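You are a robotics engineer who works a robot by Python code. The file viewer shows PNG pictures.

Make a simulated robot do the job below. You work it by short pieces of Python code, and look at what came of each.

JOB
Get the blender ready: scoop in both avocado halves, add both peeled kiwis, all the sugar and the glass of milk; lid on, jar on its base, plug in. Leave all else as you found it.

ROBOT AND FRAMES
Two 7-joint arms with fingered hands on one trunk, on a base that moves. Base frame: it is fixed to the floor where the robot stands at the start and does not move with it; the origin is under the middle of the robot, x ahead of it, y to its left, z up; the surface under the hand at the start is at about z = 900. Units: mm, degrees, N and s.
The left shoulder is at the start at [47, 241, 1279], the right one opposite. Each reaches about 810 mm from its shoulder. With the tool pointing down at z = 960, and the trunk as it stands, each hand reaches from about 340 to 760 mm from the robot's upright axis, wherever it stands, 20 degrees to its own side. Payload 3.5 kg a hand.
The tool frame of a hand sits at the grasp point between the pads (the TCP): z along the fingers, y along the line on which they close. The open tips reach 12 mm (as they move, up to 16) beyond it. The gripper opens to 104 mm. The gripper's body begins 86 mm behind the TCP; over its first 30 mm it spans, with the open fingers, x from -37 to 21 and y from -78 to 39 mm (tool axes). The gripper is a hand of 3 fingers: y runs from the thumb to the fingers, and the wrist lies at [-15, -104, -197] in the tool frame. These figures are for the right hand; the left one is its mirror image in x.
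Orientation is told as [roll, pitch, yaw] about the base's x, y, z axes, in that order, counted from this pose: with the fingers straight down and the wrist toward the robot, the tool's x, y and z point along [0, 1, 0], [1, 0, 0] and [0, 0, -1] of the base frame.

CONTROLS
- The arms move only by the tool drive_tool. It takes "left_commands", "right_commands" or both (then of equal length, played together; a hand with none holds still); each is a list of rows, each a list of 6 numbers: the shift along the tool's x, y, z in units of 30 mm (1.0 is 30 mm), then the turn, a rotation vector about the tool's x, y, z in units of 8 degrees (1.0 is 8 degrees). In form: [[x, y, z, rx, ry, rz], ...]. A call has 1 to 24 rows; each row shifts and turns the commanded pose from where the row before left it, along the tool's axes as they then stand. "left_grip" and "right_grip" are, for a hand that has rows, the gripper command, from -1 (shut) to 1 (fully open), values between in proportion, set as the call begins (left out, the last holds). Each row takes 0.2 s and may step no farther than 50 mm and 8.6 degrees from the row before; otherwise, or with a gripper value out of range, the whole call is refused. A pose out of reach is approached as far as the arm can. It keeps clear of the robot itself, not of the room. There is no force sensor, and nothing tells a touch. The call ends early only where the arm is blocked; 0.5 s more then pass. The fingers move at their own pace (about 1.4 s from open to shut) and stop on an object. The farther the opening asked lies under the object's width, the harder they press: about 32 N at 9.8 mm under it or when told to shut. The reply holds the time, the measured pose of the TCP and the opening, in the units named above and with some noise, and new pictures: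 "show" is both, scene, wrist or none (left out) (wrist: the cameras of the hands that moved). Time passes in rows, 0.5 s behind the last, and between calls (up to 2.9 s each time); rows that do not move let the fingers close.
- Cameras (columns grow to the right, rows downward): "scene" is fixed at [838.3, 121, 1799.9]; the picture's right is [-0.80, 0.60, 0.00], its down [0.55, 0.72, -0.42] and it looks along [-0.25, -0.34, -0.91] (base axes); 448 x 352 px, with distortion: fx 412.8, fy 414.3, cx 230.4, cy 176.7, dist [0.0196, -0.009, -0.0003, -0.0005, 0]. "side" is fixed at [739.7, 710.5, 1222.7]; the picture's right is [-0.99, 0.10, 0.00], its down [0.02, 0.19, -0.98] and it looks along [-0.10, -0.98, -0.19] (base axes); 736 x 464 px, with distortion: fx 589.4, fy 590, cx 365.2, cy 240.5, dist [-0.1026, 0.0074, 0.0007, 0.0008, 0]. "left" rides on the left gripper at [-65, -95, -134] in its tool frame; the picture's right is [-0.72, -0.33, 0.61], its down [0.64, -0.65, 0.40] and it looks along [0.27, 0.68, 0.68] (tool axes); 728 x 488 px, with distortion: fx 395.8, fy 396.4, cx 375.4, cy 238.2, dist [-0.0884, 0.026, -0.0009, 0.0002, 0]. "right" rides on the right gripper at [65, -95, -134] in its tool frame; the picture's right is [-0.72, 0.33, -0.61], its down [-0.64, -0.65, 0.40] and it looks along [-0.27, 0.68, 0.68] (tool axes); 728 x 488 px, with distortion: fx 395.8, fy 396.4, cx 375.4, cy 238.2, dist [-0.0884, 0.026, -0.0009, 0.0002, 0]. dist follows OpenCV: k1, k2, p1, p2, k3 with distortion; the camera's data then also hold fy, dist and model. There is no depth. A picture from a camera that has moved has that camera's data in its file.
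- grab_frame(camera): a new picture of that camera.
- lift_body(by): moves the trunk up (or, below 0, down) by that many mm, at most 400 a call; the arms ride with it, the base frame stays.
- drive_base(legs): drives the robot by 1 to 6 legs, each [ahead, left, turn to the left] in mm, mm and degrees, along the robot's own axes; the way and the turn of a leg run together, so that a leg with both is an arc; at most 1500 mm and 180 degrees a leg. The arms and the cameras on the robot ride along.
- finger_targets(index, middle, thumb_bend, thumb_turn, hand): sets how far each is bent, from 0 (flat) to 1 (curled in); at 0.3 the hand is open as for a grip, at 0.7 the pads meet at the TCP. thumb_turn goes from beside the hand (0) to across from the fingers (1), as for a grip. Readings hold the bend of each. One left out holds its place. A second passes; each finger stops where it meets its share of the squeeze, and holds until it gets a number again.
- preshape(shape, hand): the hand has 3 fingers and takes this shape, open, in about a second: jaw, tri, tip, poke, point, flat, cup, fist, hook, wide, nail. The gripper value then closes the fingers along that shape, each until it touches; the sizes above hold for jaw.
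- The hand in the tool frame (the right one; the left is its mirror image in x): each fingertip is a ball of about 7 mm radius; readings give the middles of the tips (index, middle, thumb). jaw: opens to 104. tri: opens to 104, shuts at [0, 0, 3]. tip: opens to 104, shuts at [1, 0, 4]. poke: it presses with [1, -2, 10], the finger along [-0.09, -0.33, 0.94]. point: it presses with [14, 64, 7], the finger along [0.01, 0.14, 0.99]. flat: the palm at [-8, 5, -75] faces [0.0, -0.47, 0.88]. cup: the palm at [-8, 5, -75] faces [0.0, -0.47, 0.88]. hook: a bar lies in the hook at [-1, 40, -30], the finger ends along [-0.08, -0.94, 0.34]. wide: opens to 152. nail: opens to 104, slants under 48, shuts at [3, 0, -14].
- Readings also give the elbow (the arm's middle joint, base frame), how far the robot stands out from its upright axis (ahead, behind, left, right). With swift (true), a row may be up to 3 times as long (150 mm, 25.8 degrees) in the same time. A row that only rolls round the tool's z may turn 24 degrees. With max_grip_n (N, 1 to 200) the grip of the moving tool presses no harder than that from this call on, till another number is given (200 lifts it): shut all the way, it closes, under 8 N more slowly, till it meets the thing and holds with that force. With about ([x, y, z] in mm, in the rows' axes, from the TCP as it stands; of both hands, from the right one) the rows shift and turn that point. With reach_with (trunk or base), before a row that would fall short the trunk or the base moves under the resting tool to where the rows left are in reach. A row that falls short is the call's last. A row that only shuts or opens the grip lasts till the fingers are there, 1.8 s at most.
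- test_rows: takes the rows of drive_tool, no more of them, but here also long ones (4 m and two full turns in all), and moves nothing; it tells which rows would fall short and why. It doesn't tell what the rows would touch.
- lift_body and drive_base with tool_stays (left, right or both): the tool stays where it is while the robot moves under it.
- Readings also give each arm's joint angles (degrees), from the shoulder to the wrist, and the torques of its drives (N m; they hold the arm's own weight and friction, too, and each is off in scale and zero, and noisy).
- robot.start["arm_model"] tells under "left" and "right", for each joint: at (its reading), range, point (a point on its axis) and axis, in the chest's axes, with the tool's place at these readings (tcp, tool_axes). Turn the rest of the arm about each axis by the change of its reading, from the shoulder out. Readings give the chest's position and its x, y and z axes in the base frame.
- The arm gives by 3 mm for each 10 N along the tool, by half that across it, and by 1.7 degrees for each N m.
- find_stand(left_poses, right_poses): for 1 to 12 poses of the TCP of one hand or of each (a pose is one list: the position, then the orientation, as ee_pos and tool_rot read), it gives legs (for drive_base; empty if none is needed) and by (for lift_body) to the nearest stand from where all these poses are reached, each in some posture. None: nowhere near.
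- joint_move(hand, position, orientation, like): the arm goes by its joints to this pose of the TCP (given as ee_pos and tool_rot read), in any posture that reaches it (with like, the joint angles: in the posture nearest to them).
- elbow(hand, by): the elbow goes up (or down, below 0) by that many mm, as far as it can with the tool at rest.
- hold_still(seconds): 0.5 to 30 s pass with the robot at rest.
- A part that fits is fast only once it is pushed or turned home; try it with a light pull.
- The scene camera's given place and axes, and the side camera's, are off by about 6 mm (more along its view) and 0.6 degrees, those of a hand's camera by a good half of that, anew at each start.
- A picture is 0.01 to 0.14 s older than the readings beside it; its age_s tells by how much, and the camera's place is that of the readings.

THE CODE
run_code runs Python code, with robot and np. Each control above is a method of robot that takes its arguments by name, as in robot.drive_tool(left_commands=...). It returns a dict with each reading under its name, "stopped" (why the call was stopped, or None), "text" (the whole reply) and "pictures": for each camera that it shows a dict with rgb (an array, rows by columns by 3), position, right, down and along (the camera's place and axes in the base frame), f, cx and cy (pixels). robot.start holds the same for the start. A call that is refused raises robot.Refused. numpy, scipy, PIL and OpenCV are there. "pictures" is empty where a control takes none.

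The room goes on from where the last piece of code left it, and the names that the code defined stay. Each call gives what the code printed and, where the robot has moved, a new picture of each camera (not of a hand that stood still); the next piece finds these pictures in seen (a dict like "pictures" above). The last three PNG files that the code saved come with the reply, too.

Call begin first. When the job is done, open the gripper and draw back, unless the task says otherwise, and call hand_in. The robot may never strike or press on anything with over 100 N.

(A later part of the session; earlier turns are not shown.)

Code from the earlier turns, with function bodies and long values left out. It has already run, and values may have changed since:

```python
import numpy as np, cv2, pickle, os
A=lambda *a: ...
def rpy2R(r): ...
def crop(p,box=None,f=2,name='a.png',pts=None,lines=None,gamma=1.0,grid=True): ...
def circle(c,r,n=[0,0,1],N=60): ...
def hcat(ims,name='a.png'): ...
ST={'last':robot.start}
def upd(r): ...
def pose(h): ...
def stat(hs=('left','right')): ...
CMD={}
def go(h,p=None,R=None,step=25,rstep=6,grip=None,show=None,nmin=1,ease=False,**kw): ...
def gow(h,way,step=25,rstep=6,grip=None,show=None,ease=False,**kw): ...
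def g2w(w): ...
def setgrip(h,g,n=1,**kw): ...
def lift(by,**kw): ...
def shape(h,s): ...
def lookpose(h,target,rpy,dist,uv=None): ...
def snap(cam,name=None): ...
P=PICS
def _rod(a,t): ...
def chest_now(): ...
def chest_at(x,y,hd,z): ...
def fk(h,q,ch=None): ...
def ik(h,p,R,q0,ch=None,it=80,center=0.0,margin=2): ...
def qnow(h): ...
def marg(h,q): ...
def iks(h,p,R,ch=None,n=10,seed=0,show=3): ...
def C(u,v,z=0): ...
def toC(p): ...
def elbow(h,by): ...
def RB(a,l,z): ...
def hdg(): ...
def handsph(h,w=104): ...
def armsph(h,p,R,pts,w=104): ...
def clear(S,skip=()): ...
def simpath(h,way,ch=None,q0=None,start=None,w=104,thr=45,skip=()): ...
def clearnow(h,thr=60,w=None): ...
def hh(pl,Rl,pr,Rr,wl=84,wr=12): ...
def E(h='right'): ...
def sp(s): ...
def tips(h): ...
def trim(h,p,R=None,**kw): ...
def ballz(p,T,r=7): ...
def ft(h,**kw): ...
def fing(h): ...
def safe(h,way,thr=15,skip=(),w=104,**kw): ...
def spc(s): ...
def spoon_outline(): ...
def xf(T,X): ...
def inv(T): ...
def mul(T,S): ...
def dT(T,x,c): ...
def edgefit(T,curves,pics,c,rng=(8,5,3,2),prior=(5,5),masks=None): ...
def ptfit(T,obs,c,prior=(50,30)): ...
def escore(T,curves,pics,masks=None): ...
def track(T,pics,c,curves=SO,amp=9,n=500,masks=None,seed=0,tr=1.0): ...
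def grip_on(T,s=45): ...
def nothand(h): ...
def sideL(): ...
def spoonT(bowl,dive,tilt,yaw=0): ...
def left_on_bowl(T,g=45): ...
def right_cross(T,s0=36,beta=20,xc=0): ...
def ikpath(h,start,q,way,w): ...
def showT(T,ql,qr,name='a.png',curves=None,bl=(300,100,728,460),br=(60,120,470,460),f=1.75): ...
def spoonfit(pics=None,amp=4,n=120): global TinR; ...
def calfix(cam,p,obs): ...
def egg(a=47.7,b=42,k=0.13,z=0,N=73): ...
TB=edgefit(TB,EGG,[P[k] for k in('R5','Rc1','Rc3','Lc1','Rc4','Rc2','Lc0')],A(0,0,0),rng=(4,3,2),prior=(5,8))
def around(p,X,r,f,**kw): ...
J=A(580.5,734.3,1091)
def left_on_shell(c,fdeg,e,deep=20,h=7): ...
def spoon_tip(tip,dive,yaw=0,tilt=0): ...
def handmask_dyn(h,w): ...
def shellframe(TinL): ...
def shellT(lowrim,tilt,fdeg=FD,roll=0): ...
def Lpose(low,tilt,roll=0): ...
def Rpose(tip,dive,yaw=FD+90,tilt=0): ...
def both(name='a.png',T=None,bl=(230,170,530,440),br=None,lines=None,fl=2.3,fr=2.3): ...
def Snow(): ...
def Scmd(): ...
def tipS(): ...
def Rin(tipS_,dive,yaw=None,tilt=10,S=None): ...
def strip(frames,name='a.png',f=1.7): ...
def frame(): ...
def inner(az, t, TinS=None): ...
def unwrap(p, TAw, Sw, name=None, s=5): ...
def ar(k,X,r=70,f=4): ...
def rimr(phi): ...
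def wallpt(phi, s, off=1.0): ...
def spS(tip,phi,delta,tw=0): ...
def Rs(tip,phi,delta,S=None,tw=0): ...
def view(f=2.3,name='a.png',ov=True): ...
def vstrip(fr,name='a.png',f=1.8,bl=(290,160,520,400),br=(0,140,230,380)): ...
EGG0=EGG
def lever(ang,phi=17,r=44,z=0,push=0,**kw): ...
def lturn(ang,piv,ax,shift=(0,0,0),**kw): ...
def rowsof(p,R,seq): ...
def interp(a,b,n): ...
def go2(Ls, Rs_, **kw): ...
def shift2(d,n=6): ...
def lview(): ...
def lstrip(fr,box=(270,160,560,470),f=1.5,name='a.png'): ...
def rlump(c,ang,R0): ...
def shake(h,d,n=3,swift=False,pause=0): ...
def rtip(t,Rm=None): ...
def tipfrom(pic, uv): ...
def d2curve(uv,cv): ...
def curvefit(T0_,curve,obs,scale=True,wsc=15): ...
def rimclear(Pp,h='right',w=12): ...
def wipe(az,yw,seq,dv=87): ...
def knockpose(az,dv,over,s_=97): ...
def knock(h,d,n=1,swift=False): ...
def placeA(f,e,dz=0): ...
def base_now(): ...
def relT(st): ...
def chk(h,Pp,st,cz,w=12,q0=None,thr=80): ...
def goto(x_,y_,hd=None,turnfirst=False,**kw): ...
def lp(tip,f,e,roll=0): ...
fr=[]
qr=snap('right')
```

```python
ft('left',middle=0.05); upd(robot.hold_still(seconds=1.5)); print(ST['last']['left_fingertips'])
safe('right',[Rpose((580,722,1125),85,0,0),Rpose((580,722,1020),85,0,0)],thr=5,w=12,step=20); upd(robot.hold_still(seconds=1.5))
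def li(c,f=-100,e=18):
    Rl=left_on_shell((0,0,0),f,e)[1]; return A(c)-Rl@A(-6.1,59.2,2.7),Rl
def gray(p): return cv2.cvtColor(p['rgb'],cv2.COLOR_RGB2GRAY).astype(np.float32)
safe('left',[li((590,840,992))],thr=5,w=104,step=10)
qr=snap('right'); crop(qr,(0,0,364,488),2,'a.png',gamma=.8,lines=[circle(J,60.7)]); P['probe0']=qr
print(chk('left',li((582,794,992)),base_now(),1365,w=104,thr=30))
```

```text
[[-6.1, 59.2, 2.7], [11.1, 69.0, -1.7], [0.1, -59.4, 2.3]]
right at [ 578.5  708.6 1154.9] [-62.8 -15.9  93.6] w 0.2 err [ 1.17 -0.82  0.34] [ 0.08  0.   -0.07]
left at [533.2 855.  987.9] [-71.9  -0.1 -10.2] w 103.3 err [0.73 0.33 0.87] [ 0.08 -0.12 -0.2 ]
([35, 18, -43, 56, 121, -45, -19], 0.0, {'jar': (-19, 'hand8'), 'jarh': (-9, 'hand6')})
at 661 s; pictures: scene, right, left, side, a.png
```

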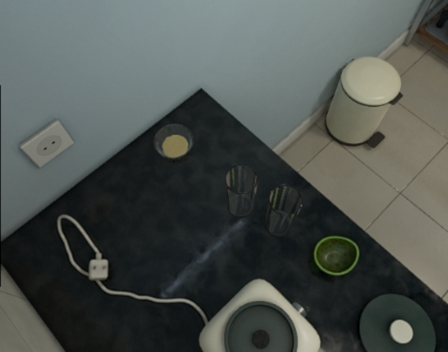

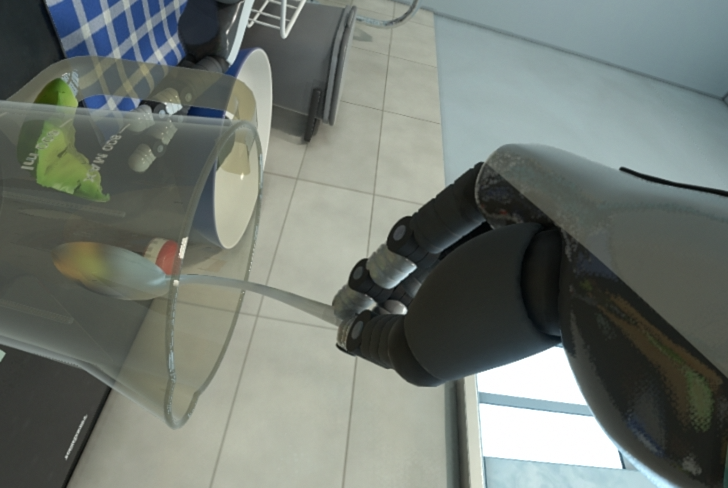

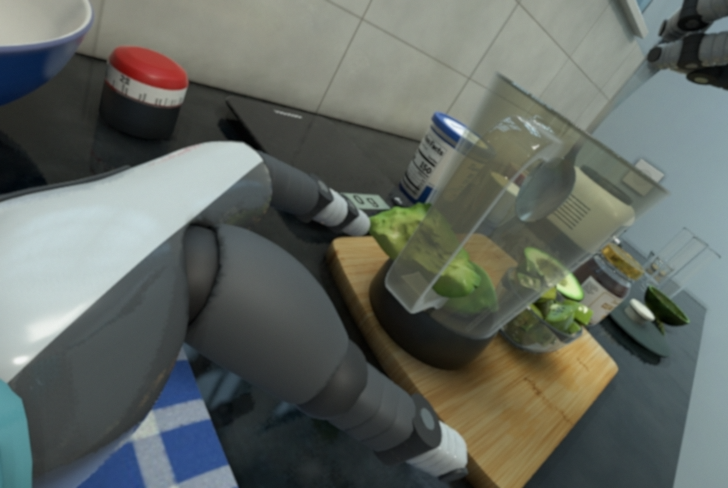

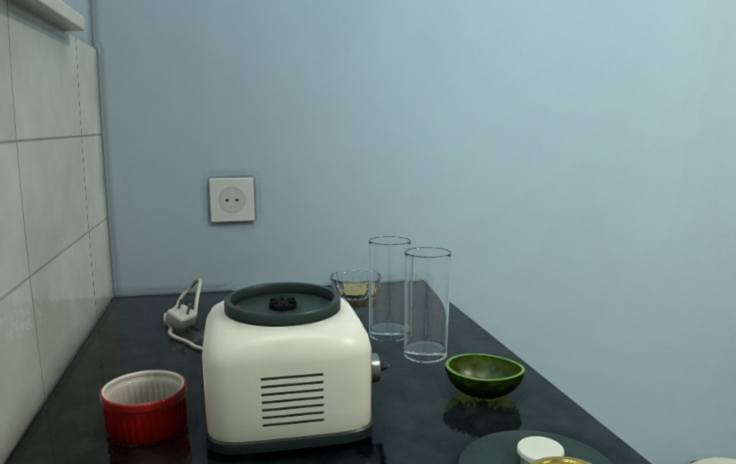

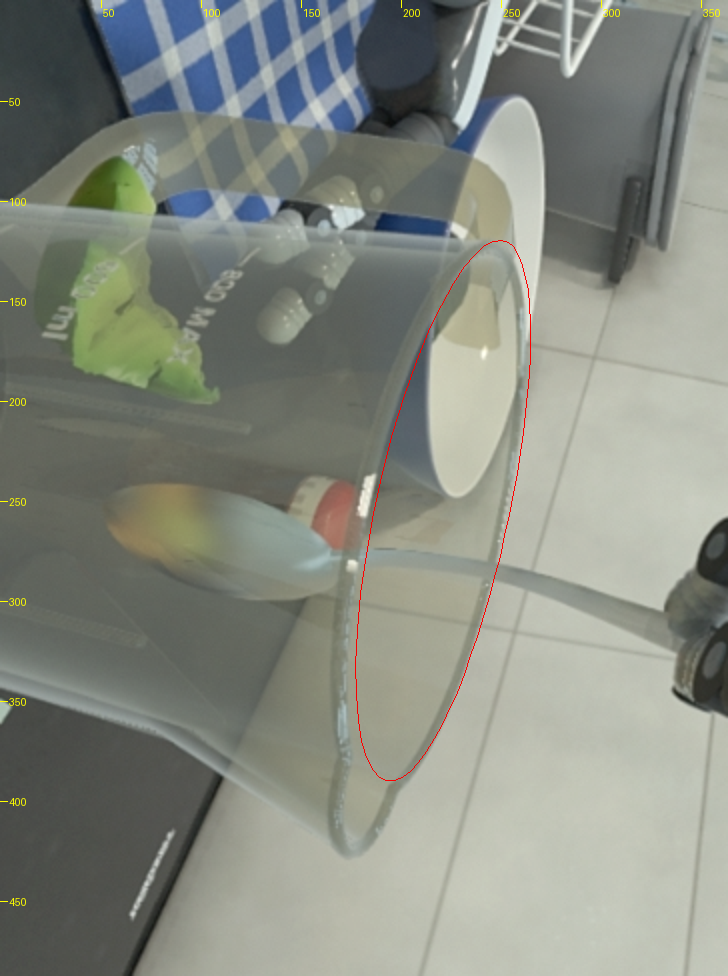

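```python
def shiftof(a_,b_,box):
    x0,y0,x1,y1=box; w_=cv2.createHanningWindow((x1-x0,y1-y0),cv2.CV_32F)
    return A(cv2.phaseCorrelate(gray(a_)[y0:y1,x0:x1].copy(),gray(b_)[y0:y1,x0:x1].copy(),w_)[0])
def probe(x_,z_,y0=810):
    go('left',*li((x_,y0+8,z_)),step=8); ref=snap('right'); out=[]
    for y_ in np.arange(y0,786,-2.):
        r=robot.drive_tool(left_commands=rowsof(*CMD['left'],[li((x_,y_,z_))])); upd(r); CMD['left']=li((x_,y_,z_)); im=snap('right')
        sj=shiftof(ref,im,(130,360,226,456)); sb=shiftof(ref,im,(290,130,386,226)); c_=xf(pose('left'),A(r['left_fingertips'][0]))[0]
        print(np.round(c_,1),'jar',np.round(sj,2),'bg',np.round(sb,2),r['left_joint torques'][2],r['left_joint torques'][5])
        if np.linalg.norm(sj-sb)>1.0: break
    go('left',*li((x_,y0+10,z_)),step=8); return im
im1=probe(582,992); print('---'); im2=probe(582,1030)
hcat([crop(im1,(0,40,220,260),3,None,gamma=.8),crop(im2,(0,40,220,260),3,None,gamma=.8)],'a.png')
```

```text
left at [525.2 833.4 987.8] [-71.8  -0.1 -10.1] w 103.3 err [0.73 0.73 0.77] [ 0.18 -0.13 -0.1 ]
[583.3 810.2 992.9] jar [0.22 0.08] bg [0.05 0.01] 3.56 -0.1
[582.4 808.9 993.3] jar [0.13 0.34] bg [-0.03  0.08] 3.2 -0.07
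[584.  807.3 991.2] jar [-0.05  0.2 ] bg [-0.02 -0.01] 3.12 -0.2
[582.5 805.8 993.6] jar [0.02 0.03] bg [ 0.04 -0.07] 3.15 -0.07
[582.5 804.2 992.3] jar [-0.01 -0.1 ] bg [ 0.11 -0.01] 3.18 -0.04
[583.2 801.7 993.3] jar [-0.01  0.35] bg [0.03 0.07] 3.24 -0.11
[583.6 798.6 991.5] jar [-0.02  0.21] bg [ 0.06 -0.01] 3.45 -0.18
[583.7 794.9 993. ] jar [-0.01  0.12] bg [0.   0.01] 3.03 -0.02
[583.3 795.7 992.5] jar [-0.07 -0.1 ] bg [0.08 0.14] 2.89 -0.03
[582.8 792.8 992.5] jar [-0.01  0.16] bg [ 0.04 -0.03] 3.17 -0.12
[580.8 791.6 993. ] jar [0.03 0.2 ] bg [0.02 0.23] 2.93 0.01
[581.4 789.9 992.8] jar [-0.37  0.87] bg [-0.04  0.15] 3.1 -0.06
left at [524.4 835.9 986.2] [-71.8  -0.1 -10.1] w 103.2 err [-0.07  1.23 -0.83] [ 0.18 -0.13 -0.1 ]
---
left at [ 525.3  833.2 1026.5] [-71.8  -0.1 -10.2] w 103.2 err [0.83 0.53 1.47] [ 0.18 -0.13 -0.2 ]
[ 581.4  811.5 1029.4] jar [-0.07 -0.16] bg [0.08 0.01] 3.93 0.08
[ 580.2  809.3 1030.8] jar [-0.23  0.08] bg [0.07 0.11] 4.21 -0.01
[ 581.4  806.6 1029.1] jar [-0.17 -0.02] bg [-0.01  0.06] 3.96 0.08
[ 580.5  805.  1029.9] jar [ 0.02 -0.02] bg [0.04 0.05] 3.98 0.15
[ 582.   801.9 1029.8] jar [ 0.06 -0.03] bg [-0.11  0.03] 3.81 0.07
[ 581.   802.8 1030.4] jar [-0.09  0.19] bg [-0.01  0.09] 4.11 -0.02
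[ 581.   799.  1029.7] jar [-0.15  0.22] bg [-0.05  0.05] 4.08 -0.06
[ 581.1  797.3 1029.9] jar [ 0.07 -0.04] bg [0.06 0.01] 4.1 0.15
[ 581.3  794.7 1030.3] jar [-0.06  0.05] bg [0.1  0.01] 3.59 0.1
[ 580.5  794.  1030.3] jar [-0.65  0.72] bg [0.06 0.14] 3.86 0.06
[ 583.3  791.6 1030. ] jar [-2.47  5.08] bg [-0.03  0.14] 3.3 -0.1
left at [ 524.5  835.6 1024.9] [-71.9  -0.1 -10.2] w 103.6 err [ 0.03  0.93 -0.13] [ 0.08 -0.12 -0.2 ]
at 679 s; pictures: scene, left, side, a.png
```

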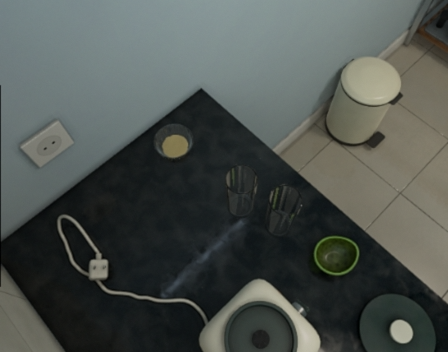

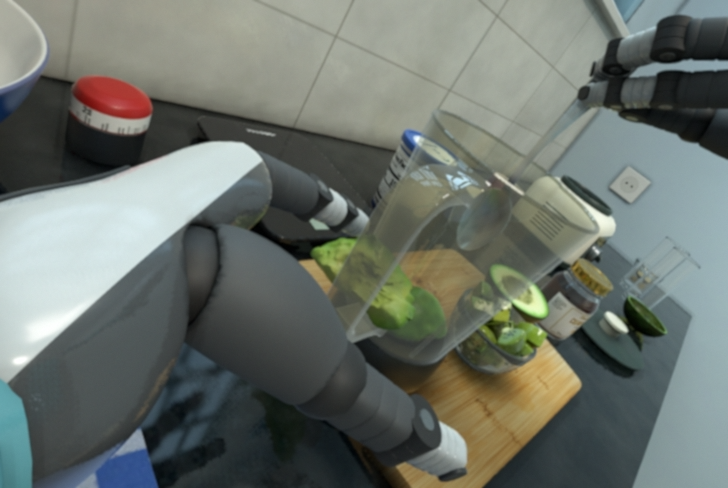

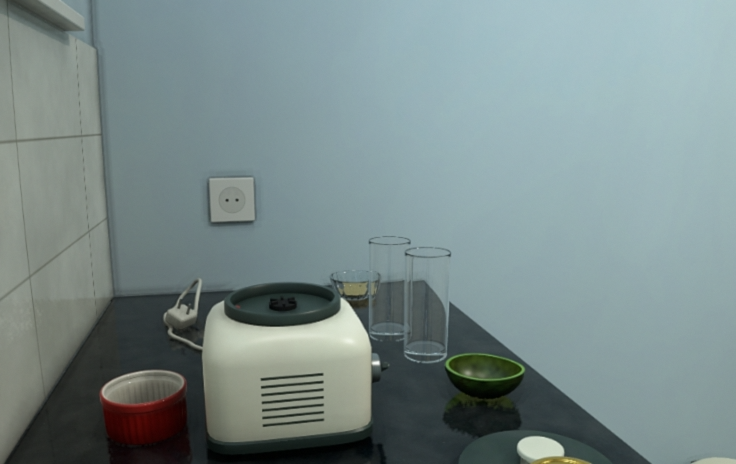

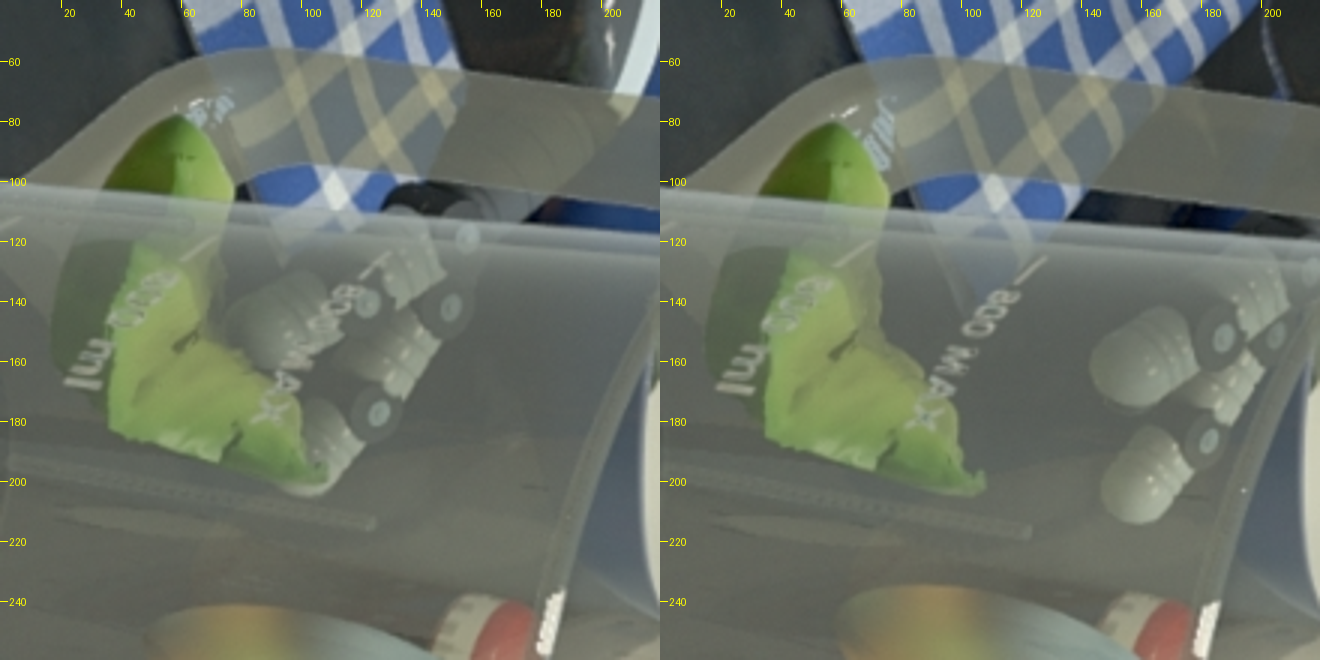

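```python
print(chk('left',li((582,790,976)),base_now(),1365,w=104,thr=30))
im1=probe(583,976,y0=806)
crop(im1,(0,40,220,260),3,'a.png',gamma=.8)
```

```text
([36, 16, -43, 51, 122, -47, -23], 0.0, {'jar': (-23, 'hand8'), 'jarh': (-11, 'hand6')})
left at [525.4 830.4 971.6] [-72.   -0.1 -10.1] w 103.6 err [-0.07  1.73  0.57] [-0.02 -0.1  -0.1 ]
[584.5 806.9 975. ] jar [-0.02  0.14] bg [0.06 0.19] 2.84 -0.16
[584.8 805.1 976.3] jar [-0.01 -0.1 ] bg [0.05 0.08] 2.84 -0.27
[584.  803.6 974.3] jar [-0.1  -0.16] bg [0.02 0.01] 2.84 -0.21
[584.  800.6 974.6] jar [-0.08 -0.03] bg [-0.03 -0.07] 2.77 -0.11
[583.6 799.3 975.6] jar [-0.06  0.85] bg [0.06 0.14] 2.55 -0.27
[584.2 796.4 974.7] jar [-2.99  5.7 ] bg [0.01 0.02] 2.59 -0.33
left at [523.7 831.4 970.2] [-71.9   0.  -10.1] w 103.5 err [-1.77  0.73 -0.83] [ 0.1  -0.02 -0.1 ]
at 686 s; pictures: scene, left, side, a.png
```

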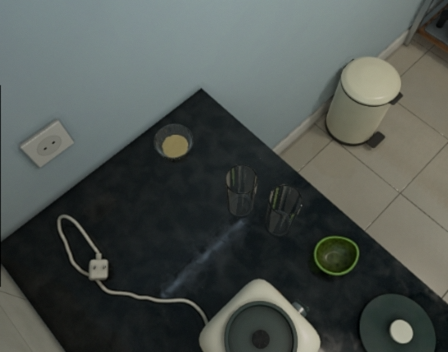

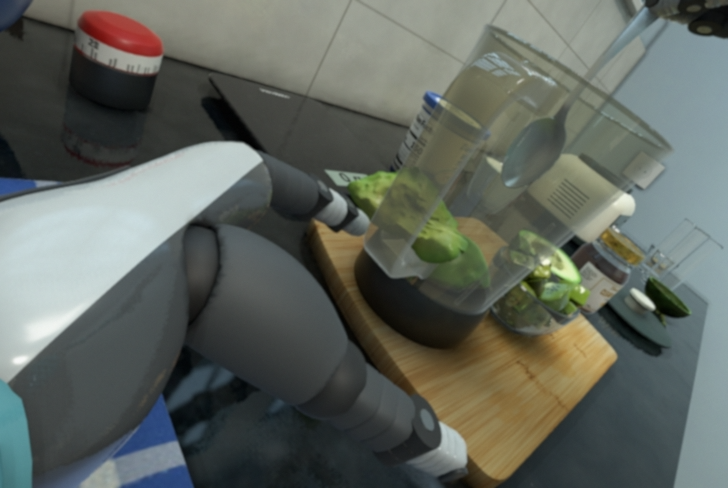

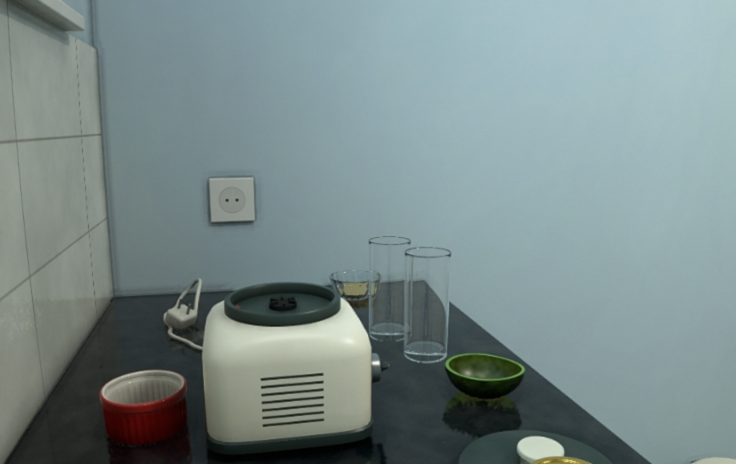

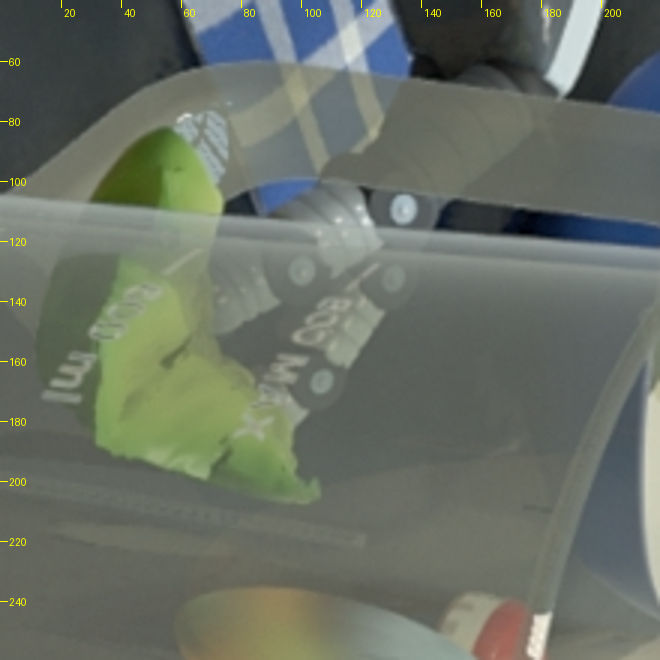

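```python
go('left',*li((588,835,1005)),step=10)
ft('left',index=0.0,middle=0.3); upd(robot.hold_still(seconds=2)); print(ST['last']['left_fingertips'])
MT=A(ST['last']['left_fingertips'][1])
def li(c,f=-100,e=9):
    Rl=left_on_shell((0,0,0),f,e)[1]; return A(c)-Rl@MT,Rl
print(chk('left',li((582,787,965)),base_now(),1365,w=104,thr=30))
def probe(x_,z_,y0=810,back=10):
    go('left',*li((x_,y0+4,z_)),step=8); ref=snap('right'); hit=None
    for y_ in np.arange(y0,776,-1.5):
        r=robot.drive_tool(left_commands=rowsof(*CMD['left'],[li((x_,y_,z_))])); upd(r); CMD['left']=li((x_,y_,z_)); im=snap('right')
        sj=shiftof(ref,im,(130,360,226,456)); sb=shiftof(ref,im,(290,130,386,226)); c_=xf(pose('left'),A(r['left_fingertips'][1]))[0]
        if np.linalg.norm(sj-sb)>0.7: hit=y_; print('hit cmd',y_,np.round(c_,1),np.round(sj,2)); break
    go('left',*li((x_,y_+back,z_)),step=8); return hit
yw_=probe(582,1004,y0=797,back=3)
```

```text
left at [ 530.2  852.  1000.1] [-71.9  -0.1 -10.2] w 103.5 err [-0.27  2.33  0.07] [ 0.08 -0.12 -0.2 ]
[[-10.6, 90.0, -16.9], [11.2, 59.1, 3.8], [0.1, -59.4, 2.3]]
([36, 11, -38, 40, 129, -55, -30], 0.0, {'jar': (-29, 'hand8'), 'jarh': (-12, 'hand6')})
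left at [ 524.4  813.9 1016.3] [-80.9   0.3 -10.1] w 146.1 err [0.25 0.67 0.64] [ 0.15  0.28 -0.1 ]
hit cmd 786.5 [ 582.5  788.2 1002.7] [-1.85  4.34]
left at [ 523.1  801.1 1016.6] [-80.9   0.3 -10.1] w 146.7 err [-1.05 -0.63  0.94] [ 0.15  0.28 -0.1 ]
at 697 s; pictures: scene, left, side
```

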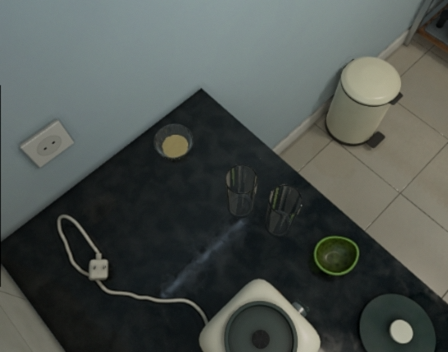

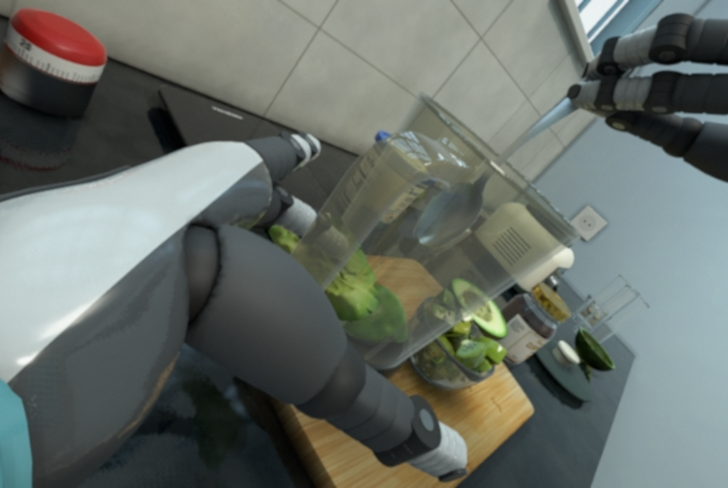

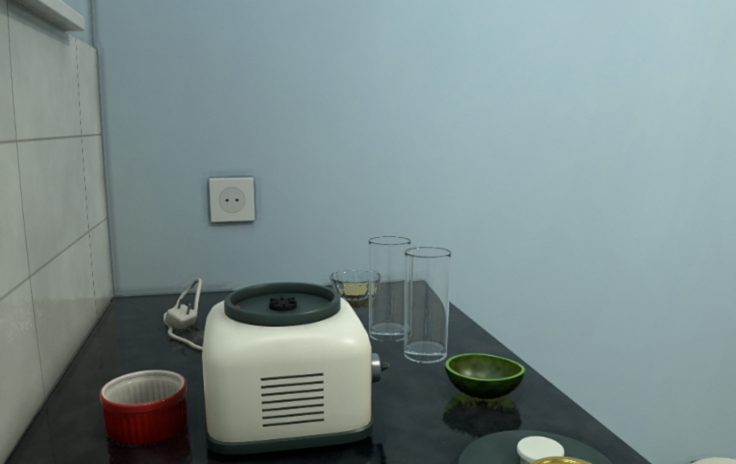

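```python
go('left',*li((582,787.5,1002)),step=3); ref=snap('right'); frr=[ref]
for z_ in (997,993,989,985,981):
    go('left',*li((582,787.5-(1002-z_)*0.08,z_)),step=3); im=snap('right'); frr.append(im)
    sj=shiftof(ref,im,(130,360,226,456)); sl=shiftof(ref,im,(0,110,96,206)); r=ST['last']
    print(z_,np.round(xf(pose('left'),A(r['left_fingertips'][1]))[0],1),'jar',np.round(sj,1),'lump',np.round(sl,1),r['left_joint torques'])
    if np.linalg.norm(sj)>9: break
lstrip([frr[0],frr[len(frr)//2],frr[-1]],box=(0,40,200,260),f=2.8)
```

```text
left at [ 523.6  800.  1013.2] [-80.9   0.2 -10.2] w 146.7 err [-0.55  0.27 -0.46] [ 0.13  0.18 -0.2 ]
left at [ 524.1  799.6 1008. ] [-80.9   0.3 -10.1] w 146.7 err [-0.05  0.27 -0.66] [ 0.15  0.28 -0.1 ]
997 [581.8 788.  996.4] jar [-0.2  0.4] lump [-0.2  0.6] [11.77, 0.88, 2.69, 4.71, 0.6, -0.16, -0.07]
left at [ 523.8  798.9 1005.1] [-80.9   0.2 -10.1] w 146.7 err [-0.35 -0.11  0.44] [ 0.13  0.18 -0.1 ]
993 [581.5 787.3 993.6] jar [-0.1  0.2] lump [-0.1  0.6] [11.91, 0.9, 2.89, 4.41, 0.63, -0.23, -0.09]
left at [ 524.4  798.7 1001.6] [-81.   -0.3 -10.1] w 146.7 err [0.25 0.01 0.94] [-0.05 -0.3  -0.1 ]
989 [582.9 787.4 991.8] jar [-0.2  0.5] lump [-0.1  0.7] [10.85, 0.08, 2.35, 3.48, 0.36, -0.15, -0.13]
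left at [523.9 797.8 997.8] [-81.2  -0.5 -10.1] w 146.7 err [-0.25 -0.57  1.14] [-0.28 -0.46 -0.1 ]
985 [581.7 785.8 989. ] jar [-0.6  0.7] lump [-0.2  1.3] [9.3, -0.45, 1.41, 3.15, -0.12, 0.06, -0.12]
left at [524.3 798.4 996.3] [-81.1  -0.8 -10. ] w 146.7 err [0.15 0.35 3.64] [-0.24 -0.77 -0.  ]
981 [583.5 786.5 988.7] jar [-0.7  0.7] lump [-0.7  1.7] [8.79, 0.58, 0.89, 2.35, -0.44, -0.02, -0.12]
at 701 s; pictures: scene, left, side, a.png
```

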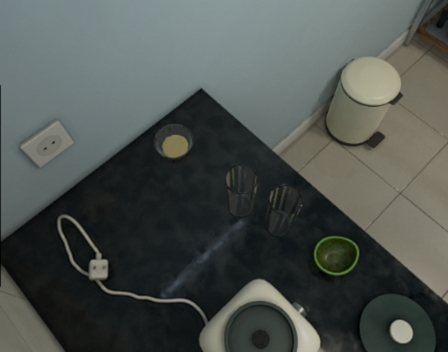

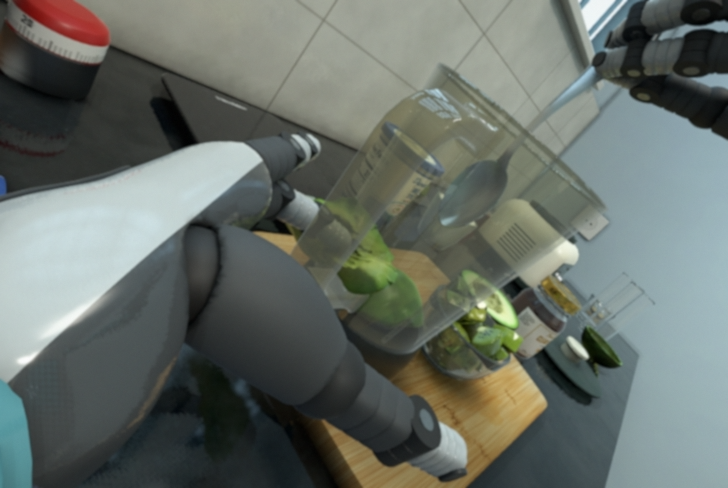

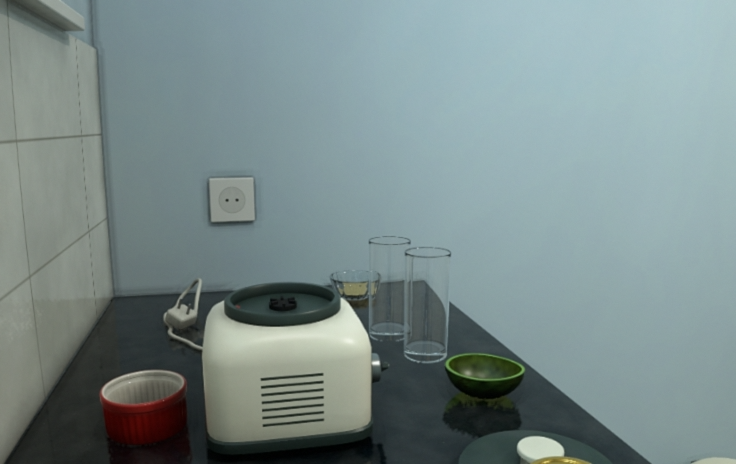

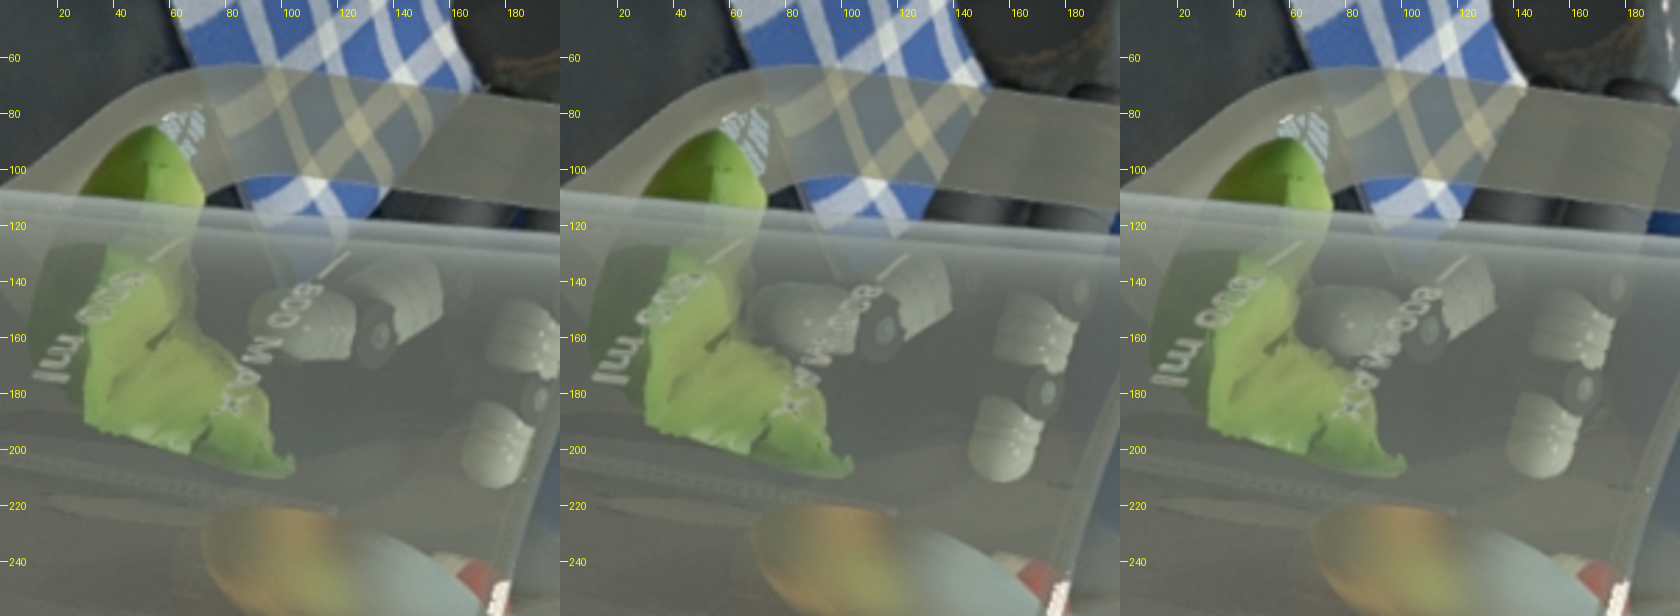

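```python
ql=snap('left')
go('left',*li((582,788,1000)),step=5); go('left',*li((592,786.8,1000)),step=5); ref=snap('right'); frr=[ref]; t0=ST['last']['left_joint torques']; print(t0)
for z_ in (992,987,983,979,975,970):
    go('left',*li((592,786.8-(1002-z_)*0.08,z_)),step=3); im=snap('right'); frr.append(im)
    sj=shiftof(ref,im,(130,360,226,456)); sl=shiftof(ref,im,(0,110,96,206)); r=ST['last']
    print(z_,np.round(xf(pose('left'),A(r['left_fingertips'][1]))[0],1),'jar',np.round(sj,1),'lump',np.round(sl,1),r['left_joint torques'])
    if np.linalg.norm(sj)>6 or t0[3]-r['left_joint torques'][3]>1.6: break
ql2=snap('left')
hcat([crop(ql,(260,160,440,360),3,None,gamma=.7),crop(ql2,(260,160,440,360),3,None,gamma=.7),crop(frr[-1],(0,40,200,240),3,None,gamma=.8)],'a.png')
```

```text
left at [ 524.6  799.6 1010.1] [-80.9   0.  -10.1] w 146.7 err [ 0.45 -0.63 -1.56] [ 0.1  -0.02 -0.1 ]
left at [ 534.5  799.  1010.5] [-81.    0.  -10.2] w 146.7 err [ 0.35 -0.03 -1.16] [-0.   0.  -0.2]
[12.85, -0.03, 2.84, 4.07, 0.63, -0.27, -0.18]
left at [ 533.2  798.1 1004.1] [-81.   -0.3 -10. ] w 146.7 err [-0.95 -0.13  0.44] [-0.05 -0.3  -0.  ]
992 [591.3 785.  993.6] jar [-0.3  0.8] lump [-0.8  0.8] [10.69, 0.18, 1.52, 3.84, 0.09, -0.22, -0.1]
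left at [533.9 797.8 999.6] [-81.   -0.4 -10. ] w 146.7 err [-0.25 -0.03  0.94] [-0.07 -0.39 -0.  ]
987 [591.8 785.5 990.3] jar [-0.5  0.8] lump [-0.5  0.8] [10.69, -0.89, 1.35, 3.21, -0.05, -0.28, -0.11]
left at [533.8 798.1 996.4] [-80.9  -0.5 -10. ] w 146.7 err [-0.35  0.59  1.74] [ 0.01 -0.51  0.  ]
983 [592.5 785.4 987.9] jar [-0.4  1.2] lump [-0.4  1.3] [9.93, -0.9, 1.0, 2.81, -0.22, -0.2, -0.13]
left at [533.8 798.9 991.6] [-81.   -0.5  -9.9] w 146.7 err [-0.35  1.71  0.94] [-0.09 -0.49  0.1 ]
979 [591.6 786.  983.7] jar [-0.4  0.9] lump [0.1 1. ] [10.36, -1.09, 0.7, 2.63, -0.32, -0.24, -0.1]
left at [534.1 798.  987.9] [-80.9  -0.6  -9.9] w 146.7 err [-0.05  1.13  1.24] [-0.01 -0.61  0.1 ]
975 [593.6 784.5 979.8] jar [-0.6  1.2] lump [-0.6  1.2] [9.74, -1.03, 0.36, 2.33, -0.49, -0.24, -0.11]
at 707 s; pictures: scene, left, side, a.png
```

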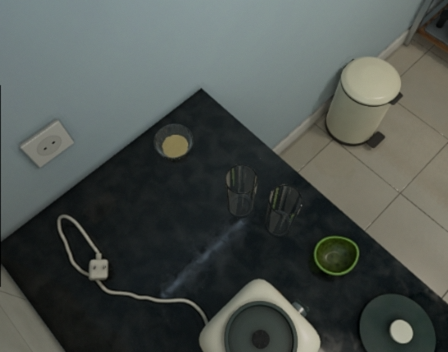

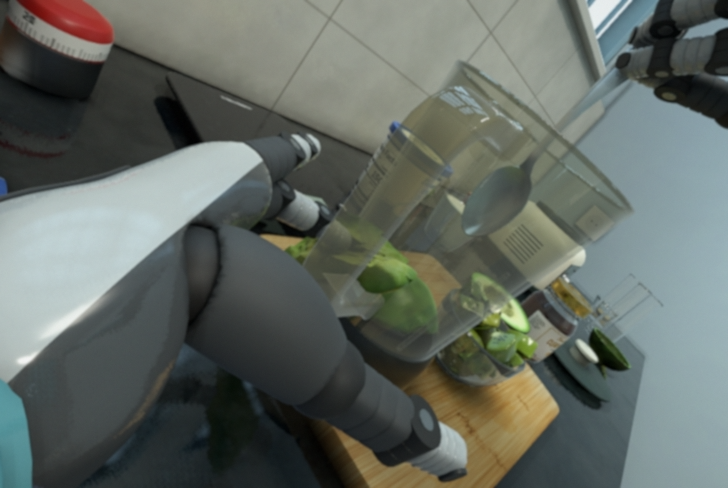

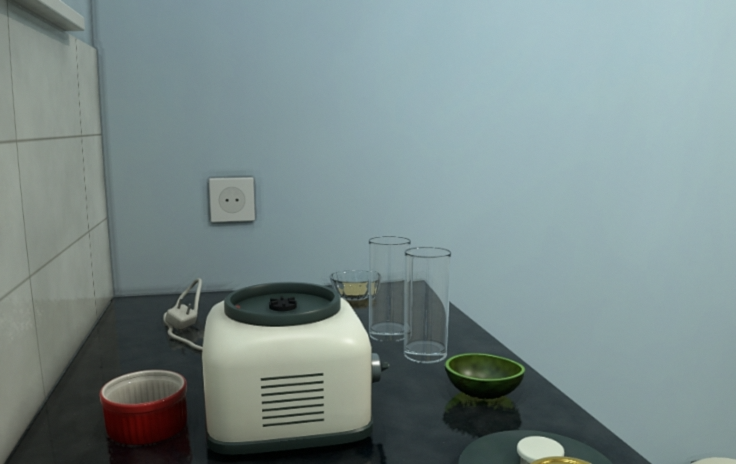

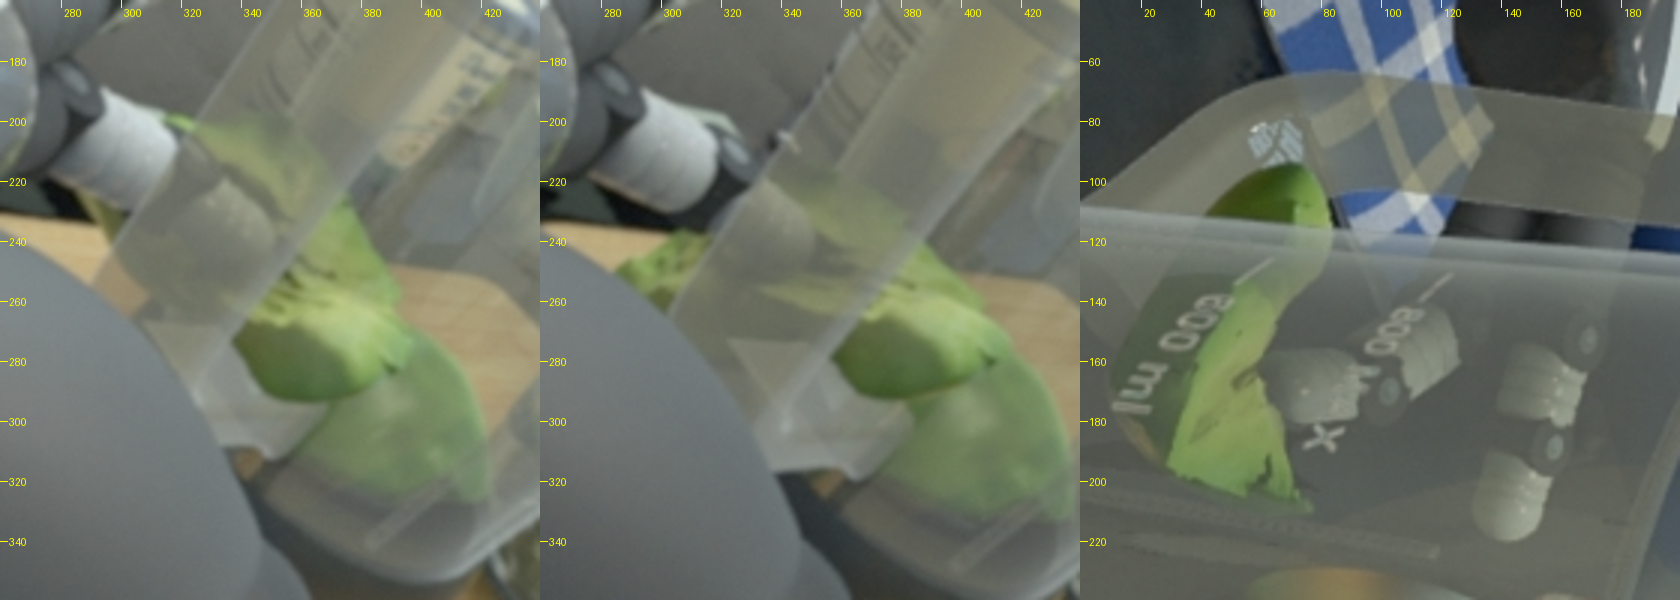

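```python
gow('left',[li((592,789,1005)),li((596,830,1015)),li((596,880,1060),e=20)],step=12)
shape('left','tri'); setgrip('left',1)
safe('right',[Rpose((580,722,1130),85,0,0),Rpose((575,640,1190),85,0,0)],thr=5,w=12,step=20)
PLk=lookpose('left',A(590,620,980),(-20,-25,20),330,(480,330)); print(PLk[0],chk('left',PLk,base_now(),1365,104),hh(*PLk,*pose('right'),104,12))
```

```text
left at [ 538.9  890.7 1069.8] [-70.    0.   -9.9] w 146.6 err [ 1.15  0.69 -2.02] [-0.  -0.   0.1]
left at [ 538.7  890.3 1069.9] [-70.1   0.  -10. ] w 98.2 err [ 0.95  0.29 -1.92] [-0.1   0.02 -0.  ]
right at [ 572.3  627.2 1326.9] [-62.8 -16.1  93.7] w 0.2 err [-0.03 -0.22  2.34] [0.28 0.02 0.03]
[ 476.82  629.79 1096.76] ([30, -14, -67, 95, -37, -86, 78], 0.0, {'jar': (27, 'hand8')}) (94, 'hand12', 'hand12')
at 714 s; pictures: scene, right, left, side
```

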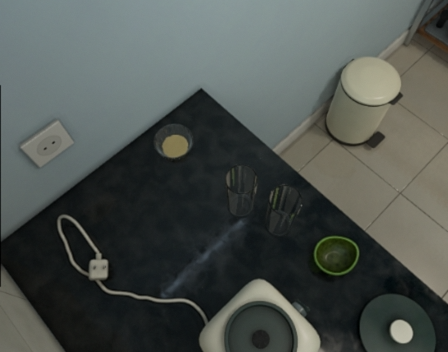

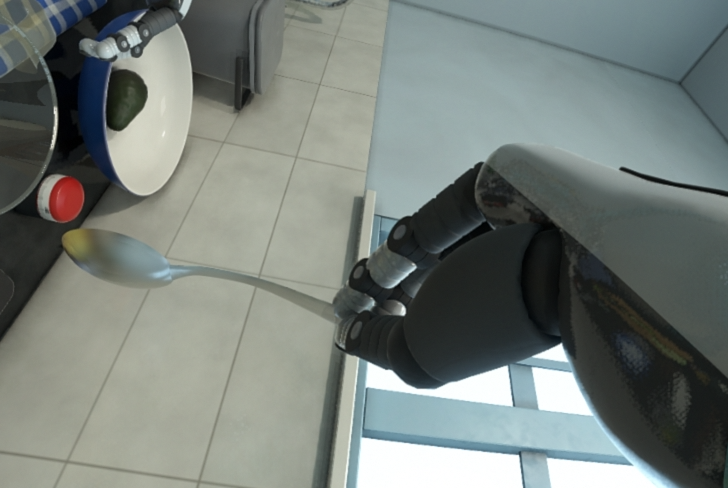

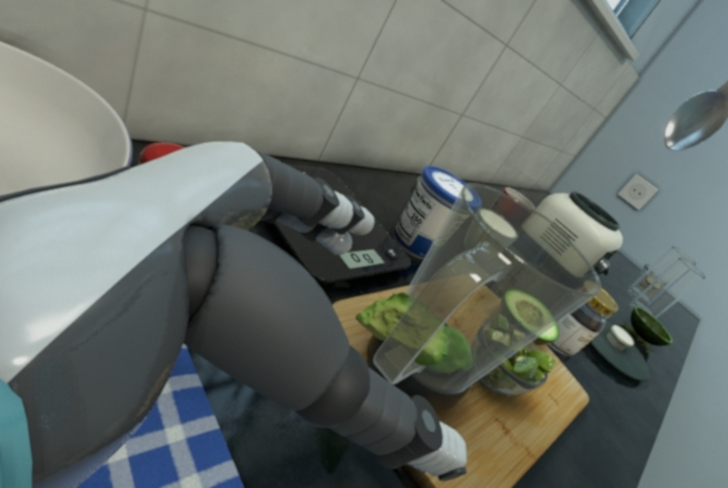

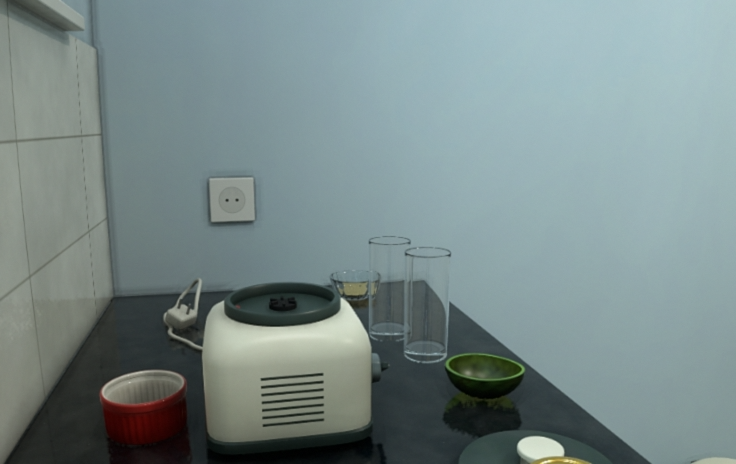

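```python
stB=(50,520,0)
for f_ in (-15,-25,-35,-45):
    for e_ in (20,28,36):
        Pp=left_on_shell(TB[0],f_,e_,deep=12,h=10); ch=chest_at(*stB,1345); q_,er=ik('left',*Pp,A(0,10,-30,90,-70,-50,150),ch,it=200)
        cl=clear(armsph('left',*Pp,fk('left',q_,ch)[2],104),skip=('avoB',))
        print(f_,e_,np.round(q_).astype(int).tolist(),round(float(er),1),{k:v for k,v in cl.items() if v[0]<30})
```

```text
-15 20 [19, -21, -33, 53, -84, -61, 170] 7.1 {'counter': (25, 'hand8'), 'honey': (14, 'hand11'), 'kbowl': (12, 'hand6')}
-15 28 [22, -21, -35, 54, -75, -65, 161] 0.0 {'counter': (25, 'hand8'), 'honey': (14, 'hand11'), 'kbowl': (14, 'hand6')}
-15 36 [24, -21, -36, 57, -65, -69, 150] 0.0 {'counter': (25, 'hand8'), 'honey': (14, 'hand11'), 'kbowl': (15, 'hand6')}
-25 20 [17, -14, -38, 61, -79, -53, 168] 0.0 {'counter': (25, 'hand8'), 'honey': (12, 'hand11'), 'kbowl': (14, 'hand5')}
-25 28 [17, -15, -36, 65, -70, -55, 152] 0.0 {'counter': (25, 'hand8'), 'honey': (12, 'hand11'), 'kbowl': (16, 'hand6')}
-25 36 [19, -17, -34, 67, -62, -59, 139] 0.0 {'counter': (25, 'hand8'), 'honey': (12, 'hand11'), 'kbowl': (18, 'hand5')}
-35 20 [16, -8, -39, 68, -72, -43, 161] 0.0 {'counter': (25, 'hand8'), 'honey': (14, 'hand11'), 'kbowl': (9, 'hand5')}
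-35 28 [16, -9, -36, 72, -61, -46, 143] 0.0 {'counter': (25, 'hand8'), 'honey': (14, 'hand11'), 'kbowl': (11, 'hand5')}
-35 36 [17, -11, -35, 74, -52, -52, 129] 0.0 {'counter': (25, 'hand8'), 'honey': (14, 'hand11'), 'kbowl': (15, 'hand5')}
-45 20 [15, -2, -38, 73, -64, -32, 154] 0.1 {'counter': (25, 'hand8'), 'honey': (19, 'hand11'), 'kbowl': (6, 'hand4')}
-45 28 [16, -3, -38, 77, -49, -38, 134] 0.1 {'counter': (25, 'hand8'), 'honey': (19, 'hand11'), 'kbowl': (9, 'hand4')}
-45 36 [18, -4, -38, 79, -40, -46, 120] 0.0 {'counter': (25, 'hand8'), 'honey': (20, 'hand11'), 'kbowl': (13, 'hand4')}
at 714 s; pictures: none, as the robot has not moved
```

```python
here=base_now()
PRpark=(A(470,-330,1300),rpy2R([-62,-25,75]))
safe('right',[mul(relT(here),PRpark)],thr=20,w=12,step=30)
GB=left_on_shell(TB[0],-35,26,deep=12,h=9)
Pre=(GB[0]+A(-60,70,260),GB[1]); PL=mul(mul(relT(here),inv(relT(stB))),Pre); print(PL[0],hh(*PL,*pose('right'),104,12))
safe('left',[(CMD['left'][0]+A(-20,20,130),CMD['left'][1]),PL],thr=20,w=104,step=30)
goto(*stB); lift(-20); stat()
safe('left',[(GB[0]+A(-45,30,95),GB[1])],thr=20,w=104,step=25)
ql=snap('left','LB1'); crop(ql,(300,140,728,488),3,'a.png',gamma=.8,lines=[xf(TB,EGG0[0])])
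```

```text
right at [ 532.6  456.5 1302.9] [-62.1 -25.3  82.4] w 0.2 err [-1.39 -1.48  2.9 ] [ 0.29 -0.13 -0.04]
[ 510.14  846.45 1204.36] (291, 'hand12', 'hand6')
left at [ 509.1  848.6 1203.6] [-63.8   0.1  62.6] w 98.1 err [-1.04  2.15 -0.76] [0.   0.22 0.2 ]
base [42.2, 526.8, -0.6]
left [543.6, 581.0, 1185.0] [-63.9, 0.3, 54.8] w 98.1 q [36.6, 16.6, -53.3, 126.8, -21.8, -96.3, 127.2] elb [263.6, 826.6, 1105.4]
right [516.2, 191.3, 1281.5] [-62.1, -25.3, 74.7] w 0.2 q [77.9, 97.9, -79.1, 129.2, 24.4, -1.7, 11.8] elb [66.0, -16.8, 1355.6]
t 725.9 base [42.2, 526.9, -0.6] chest [61.1, 526.1, 1345.3]
left at [ 563.5  539.  1038.4] [-63.9   0.2  54.8] w 98.1 err [ 2.12  0.69 -0.96] [-0.11  0.2  -0.2 ]
at 728 s; pictures: scene, right, left, side, a.png
```

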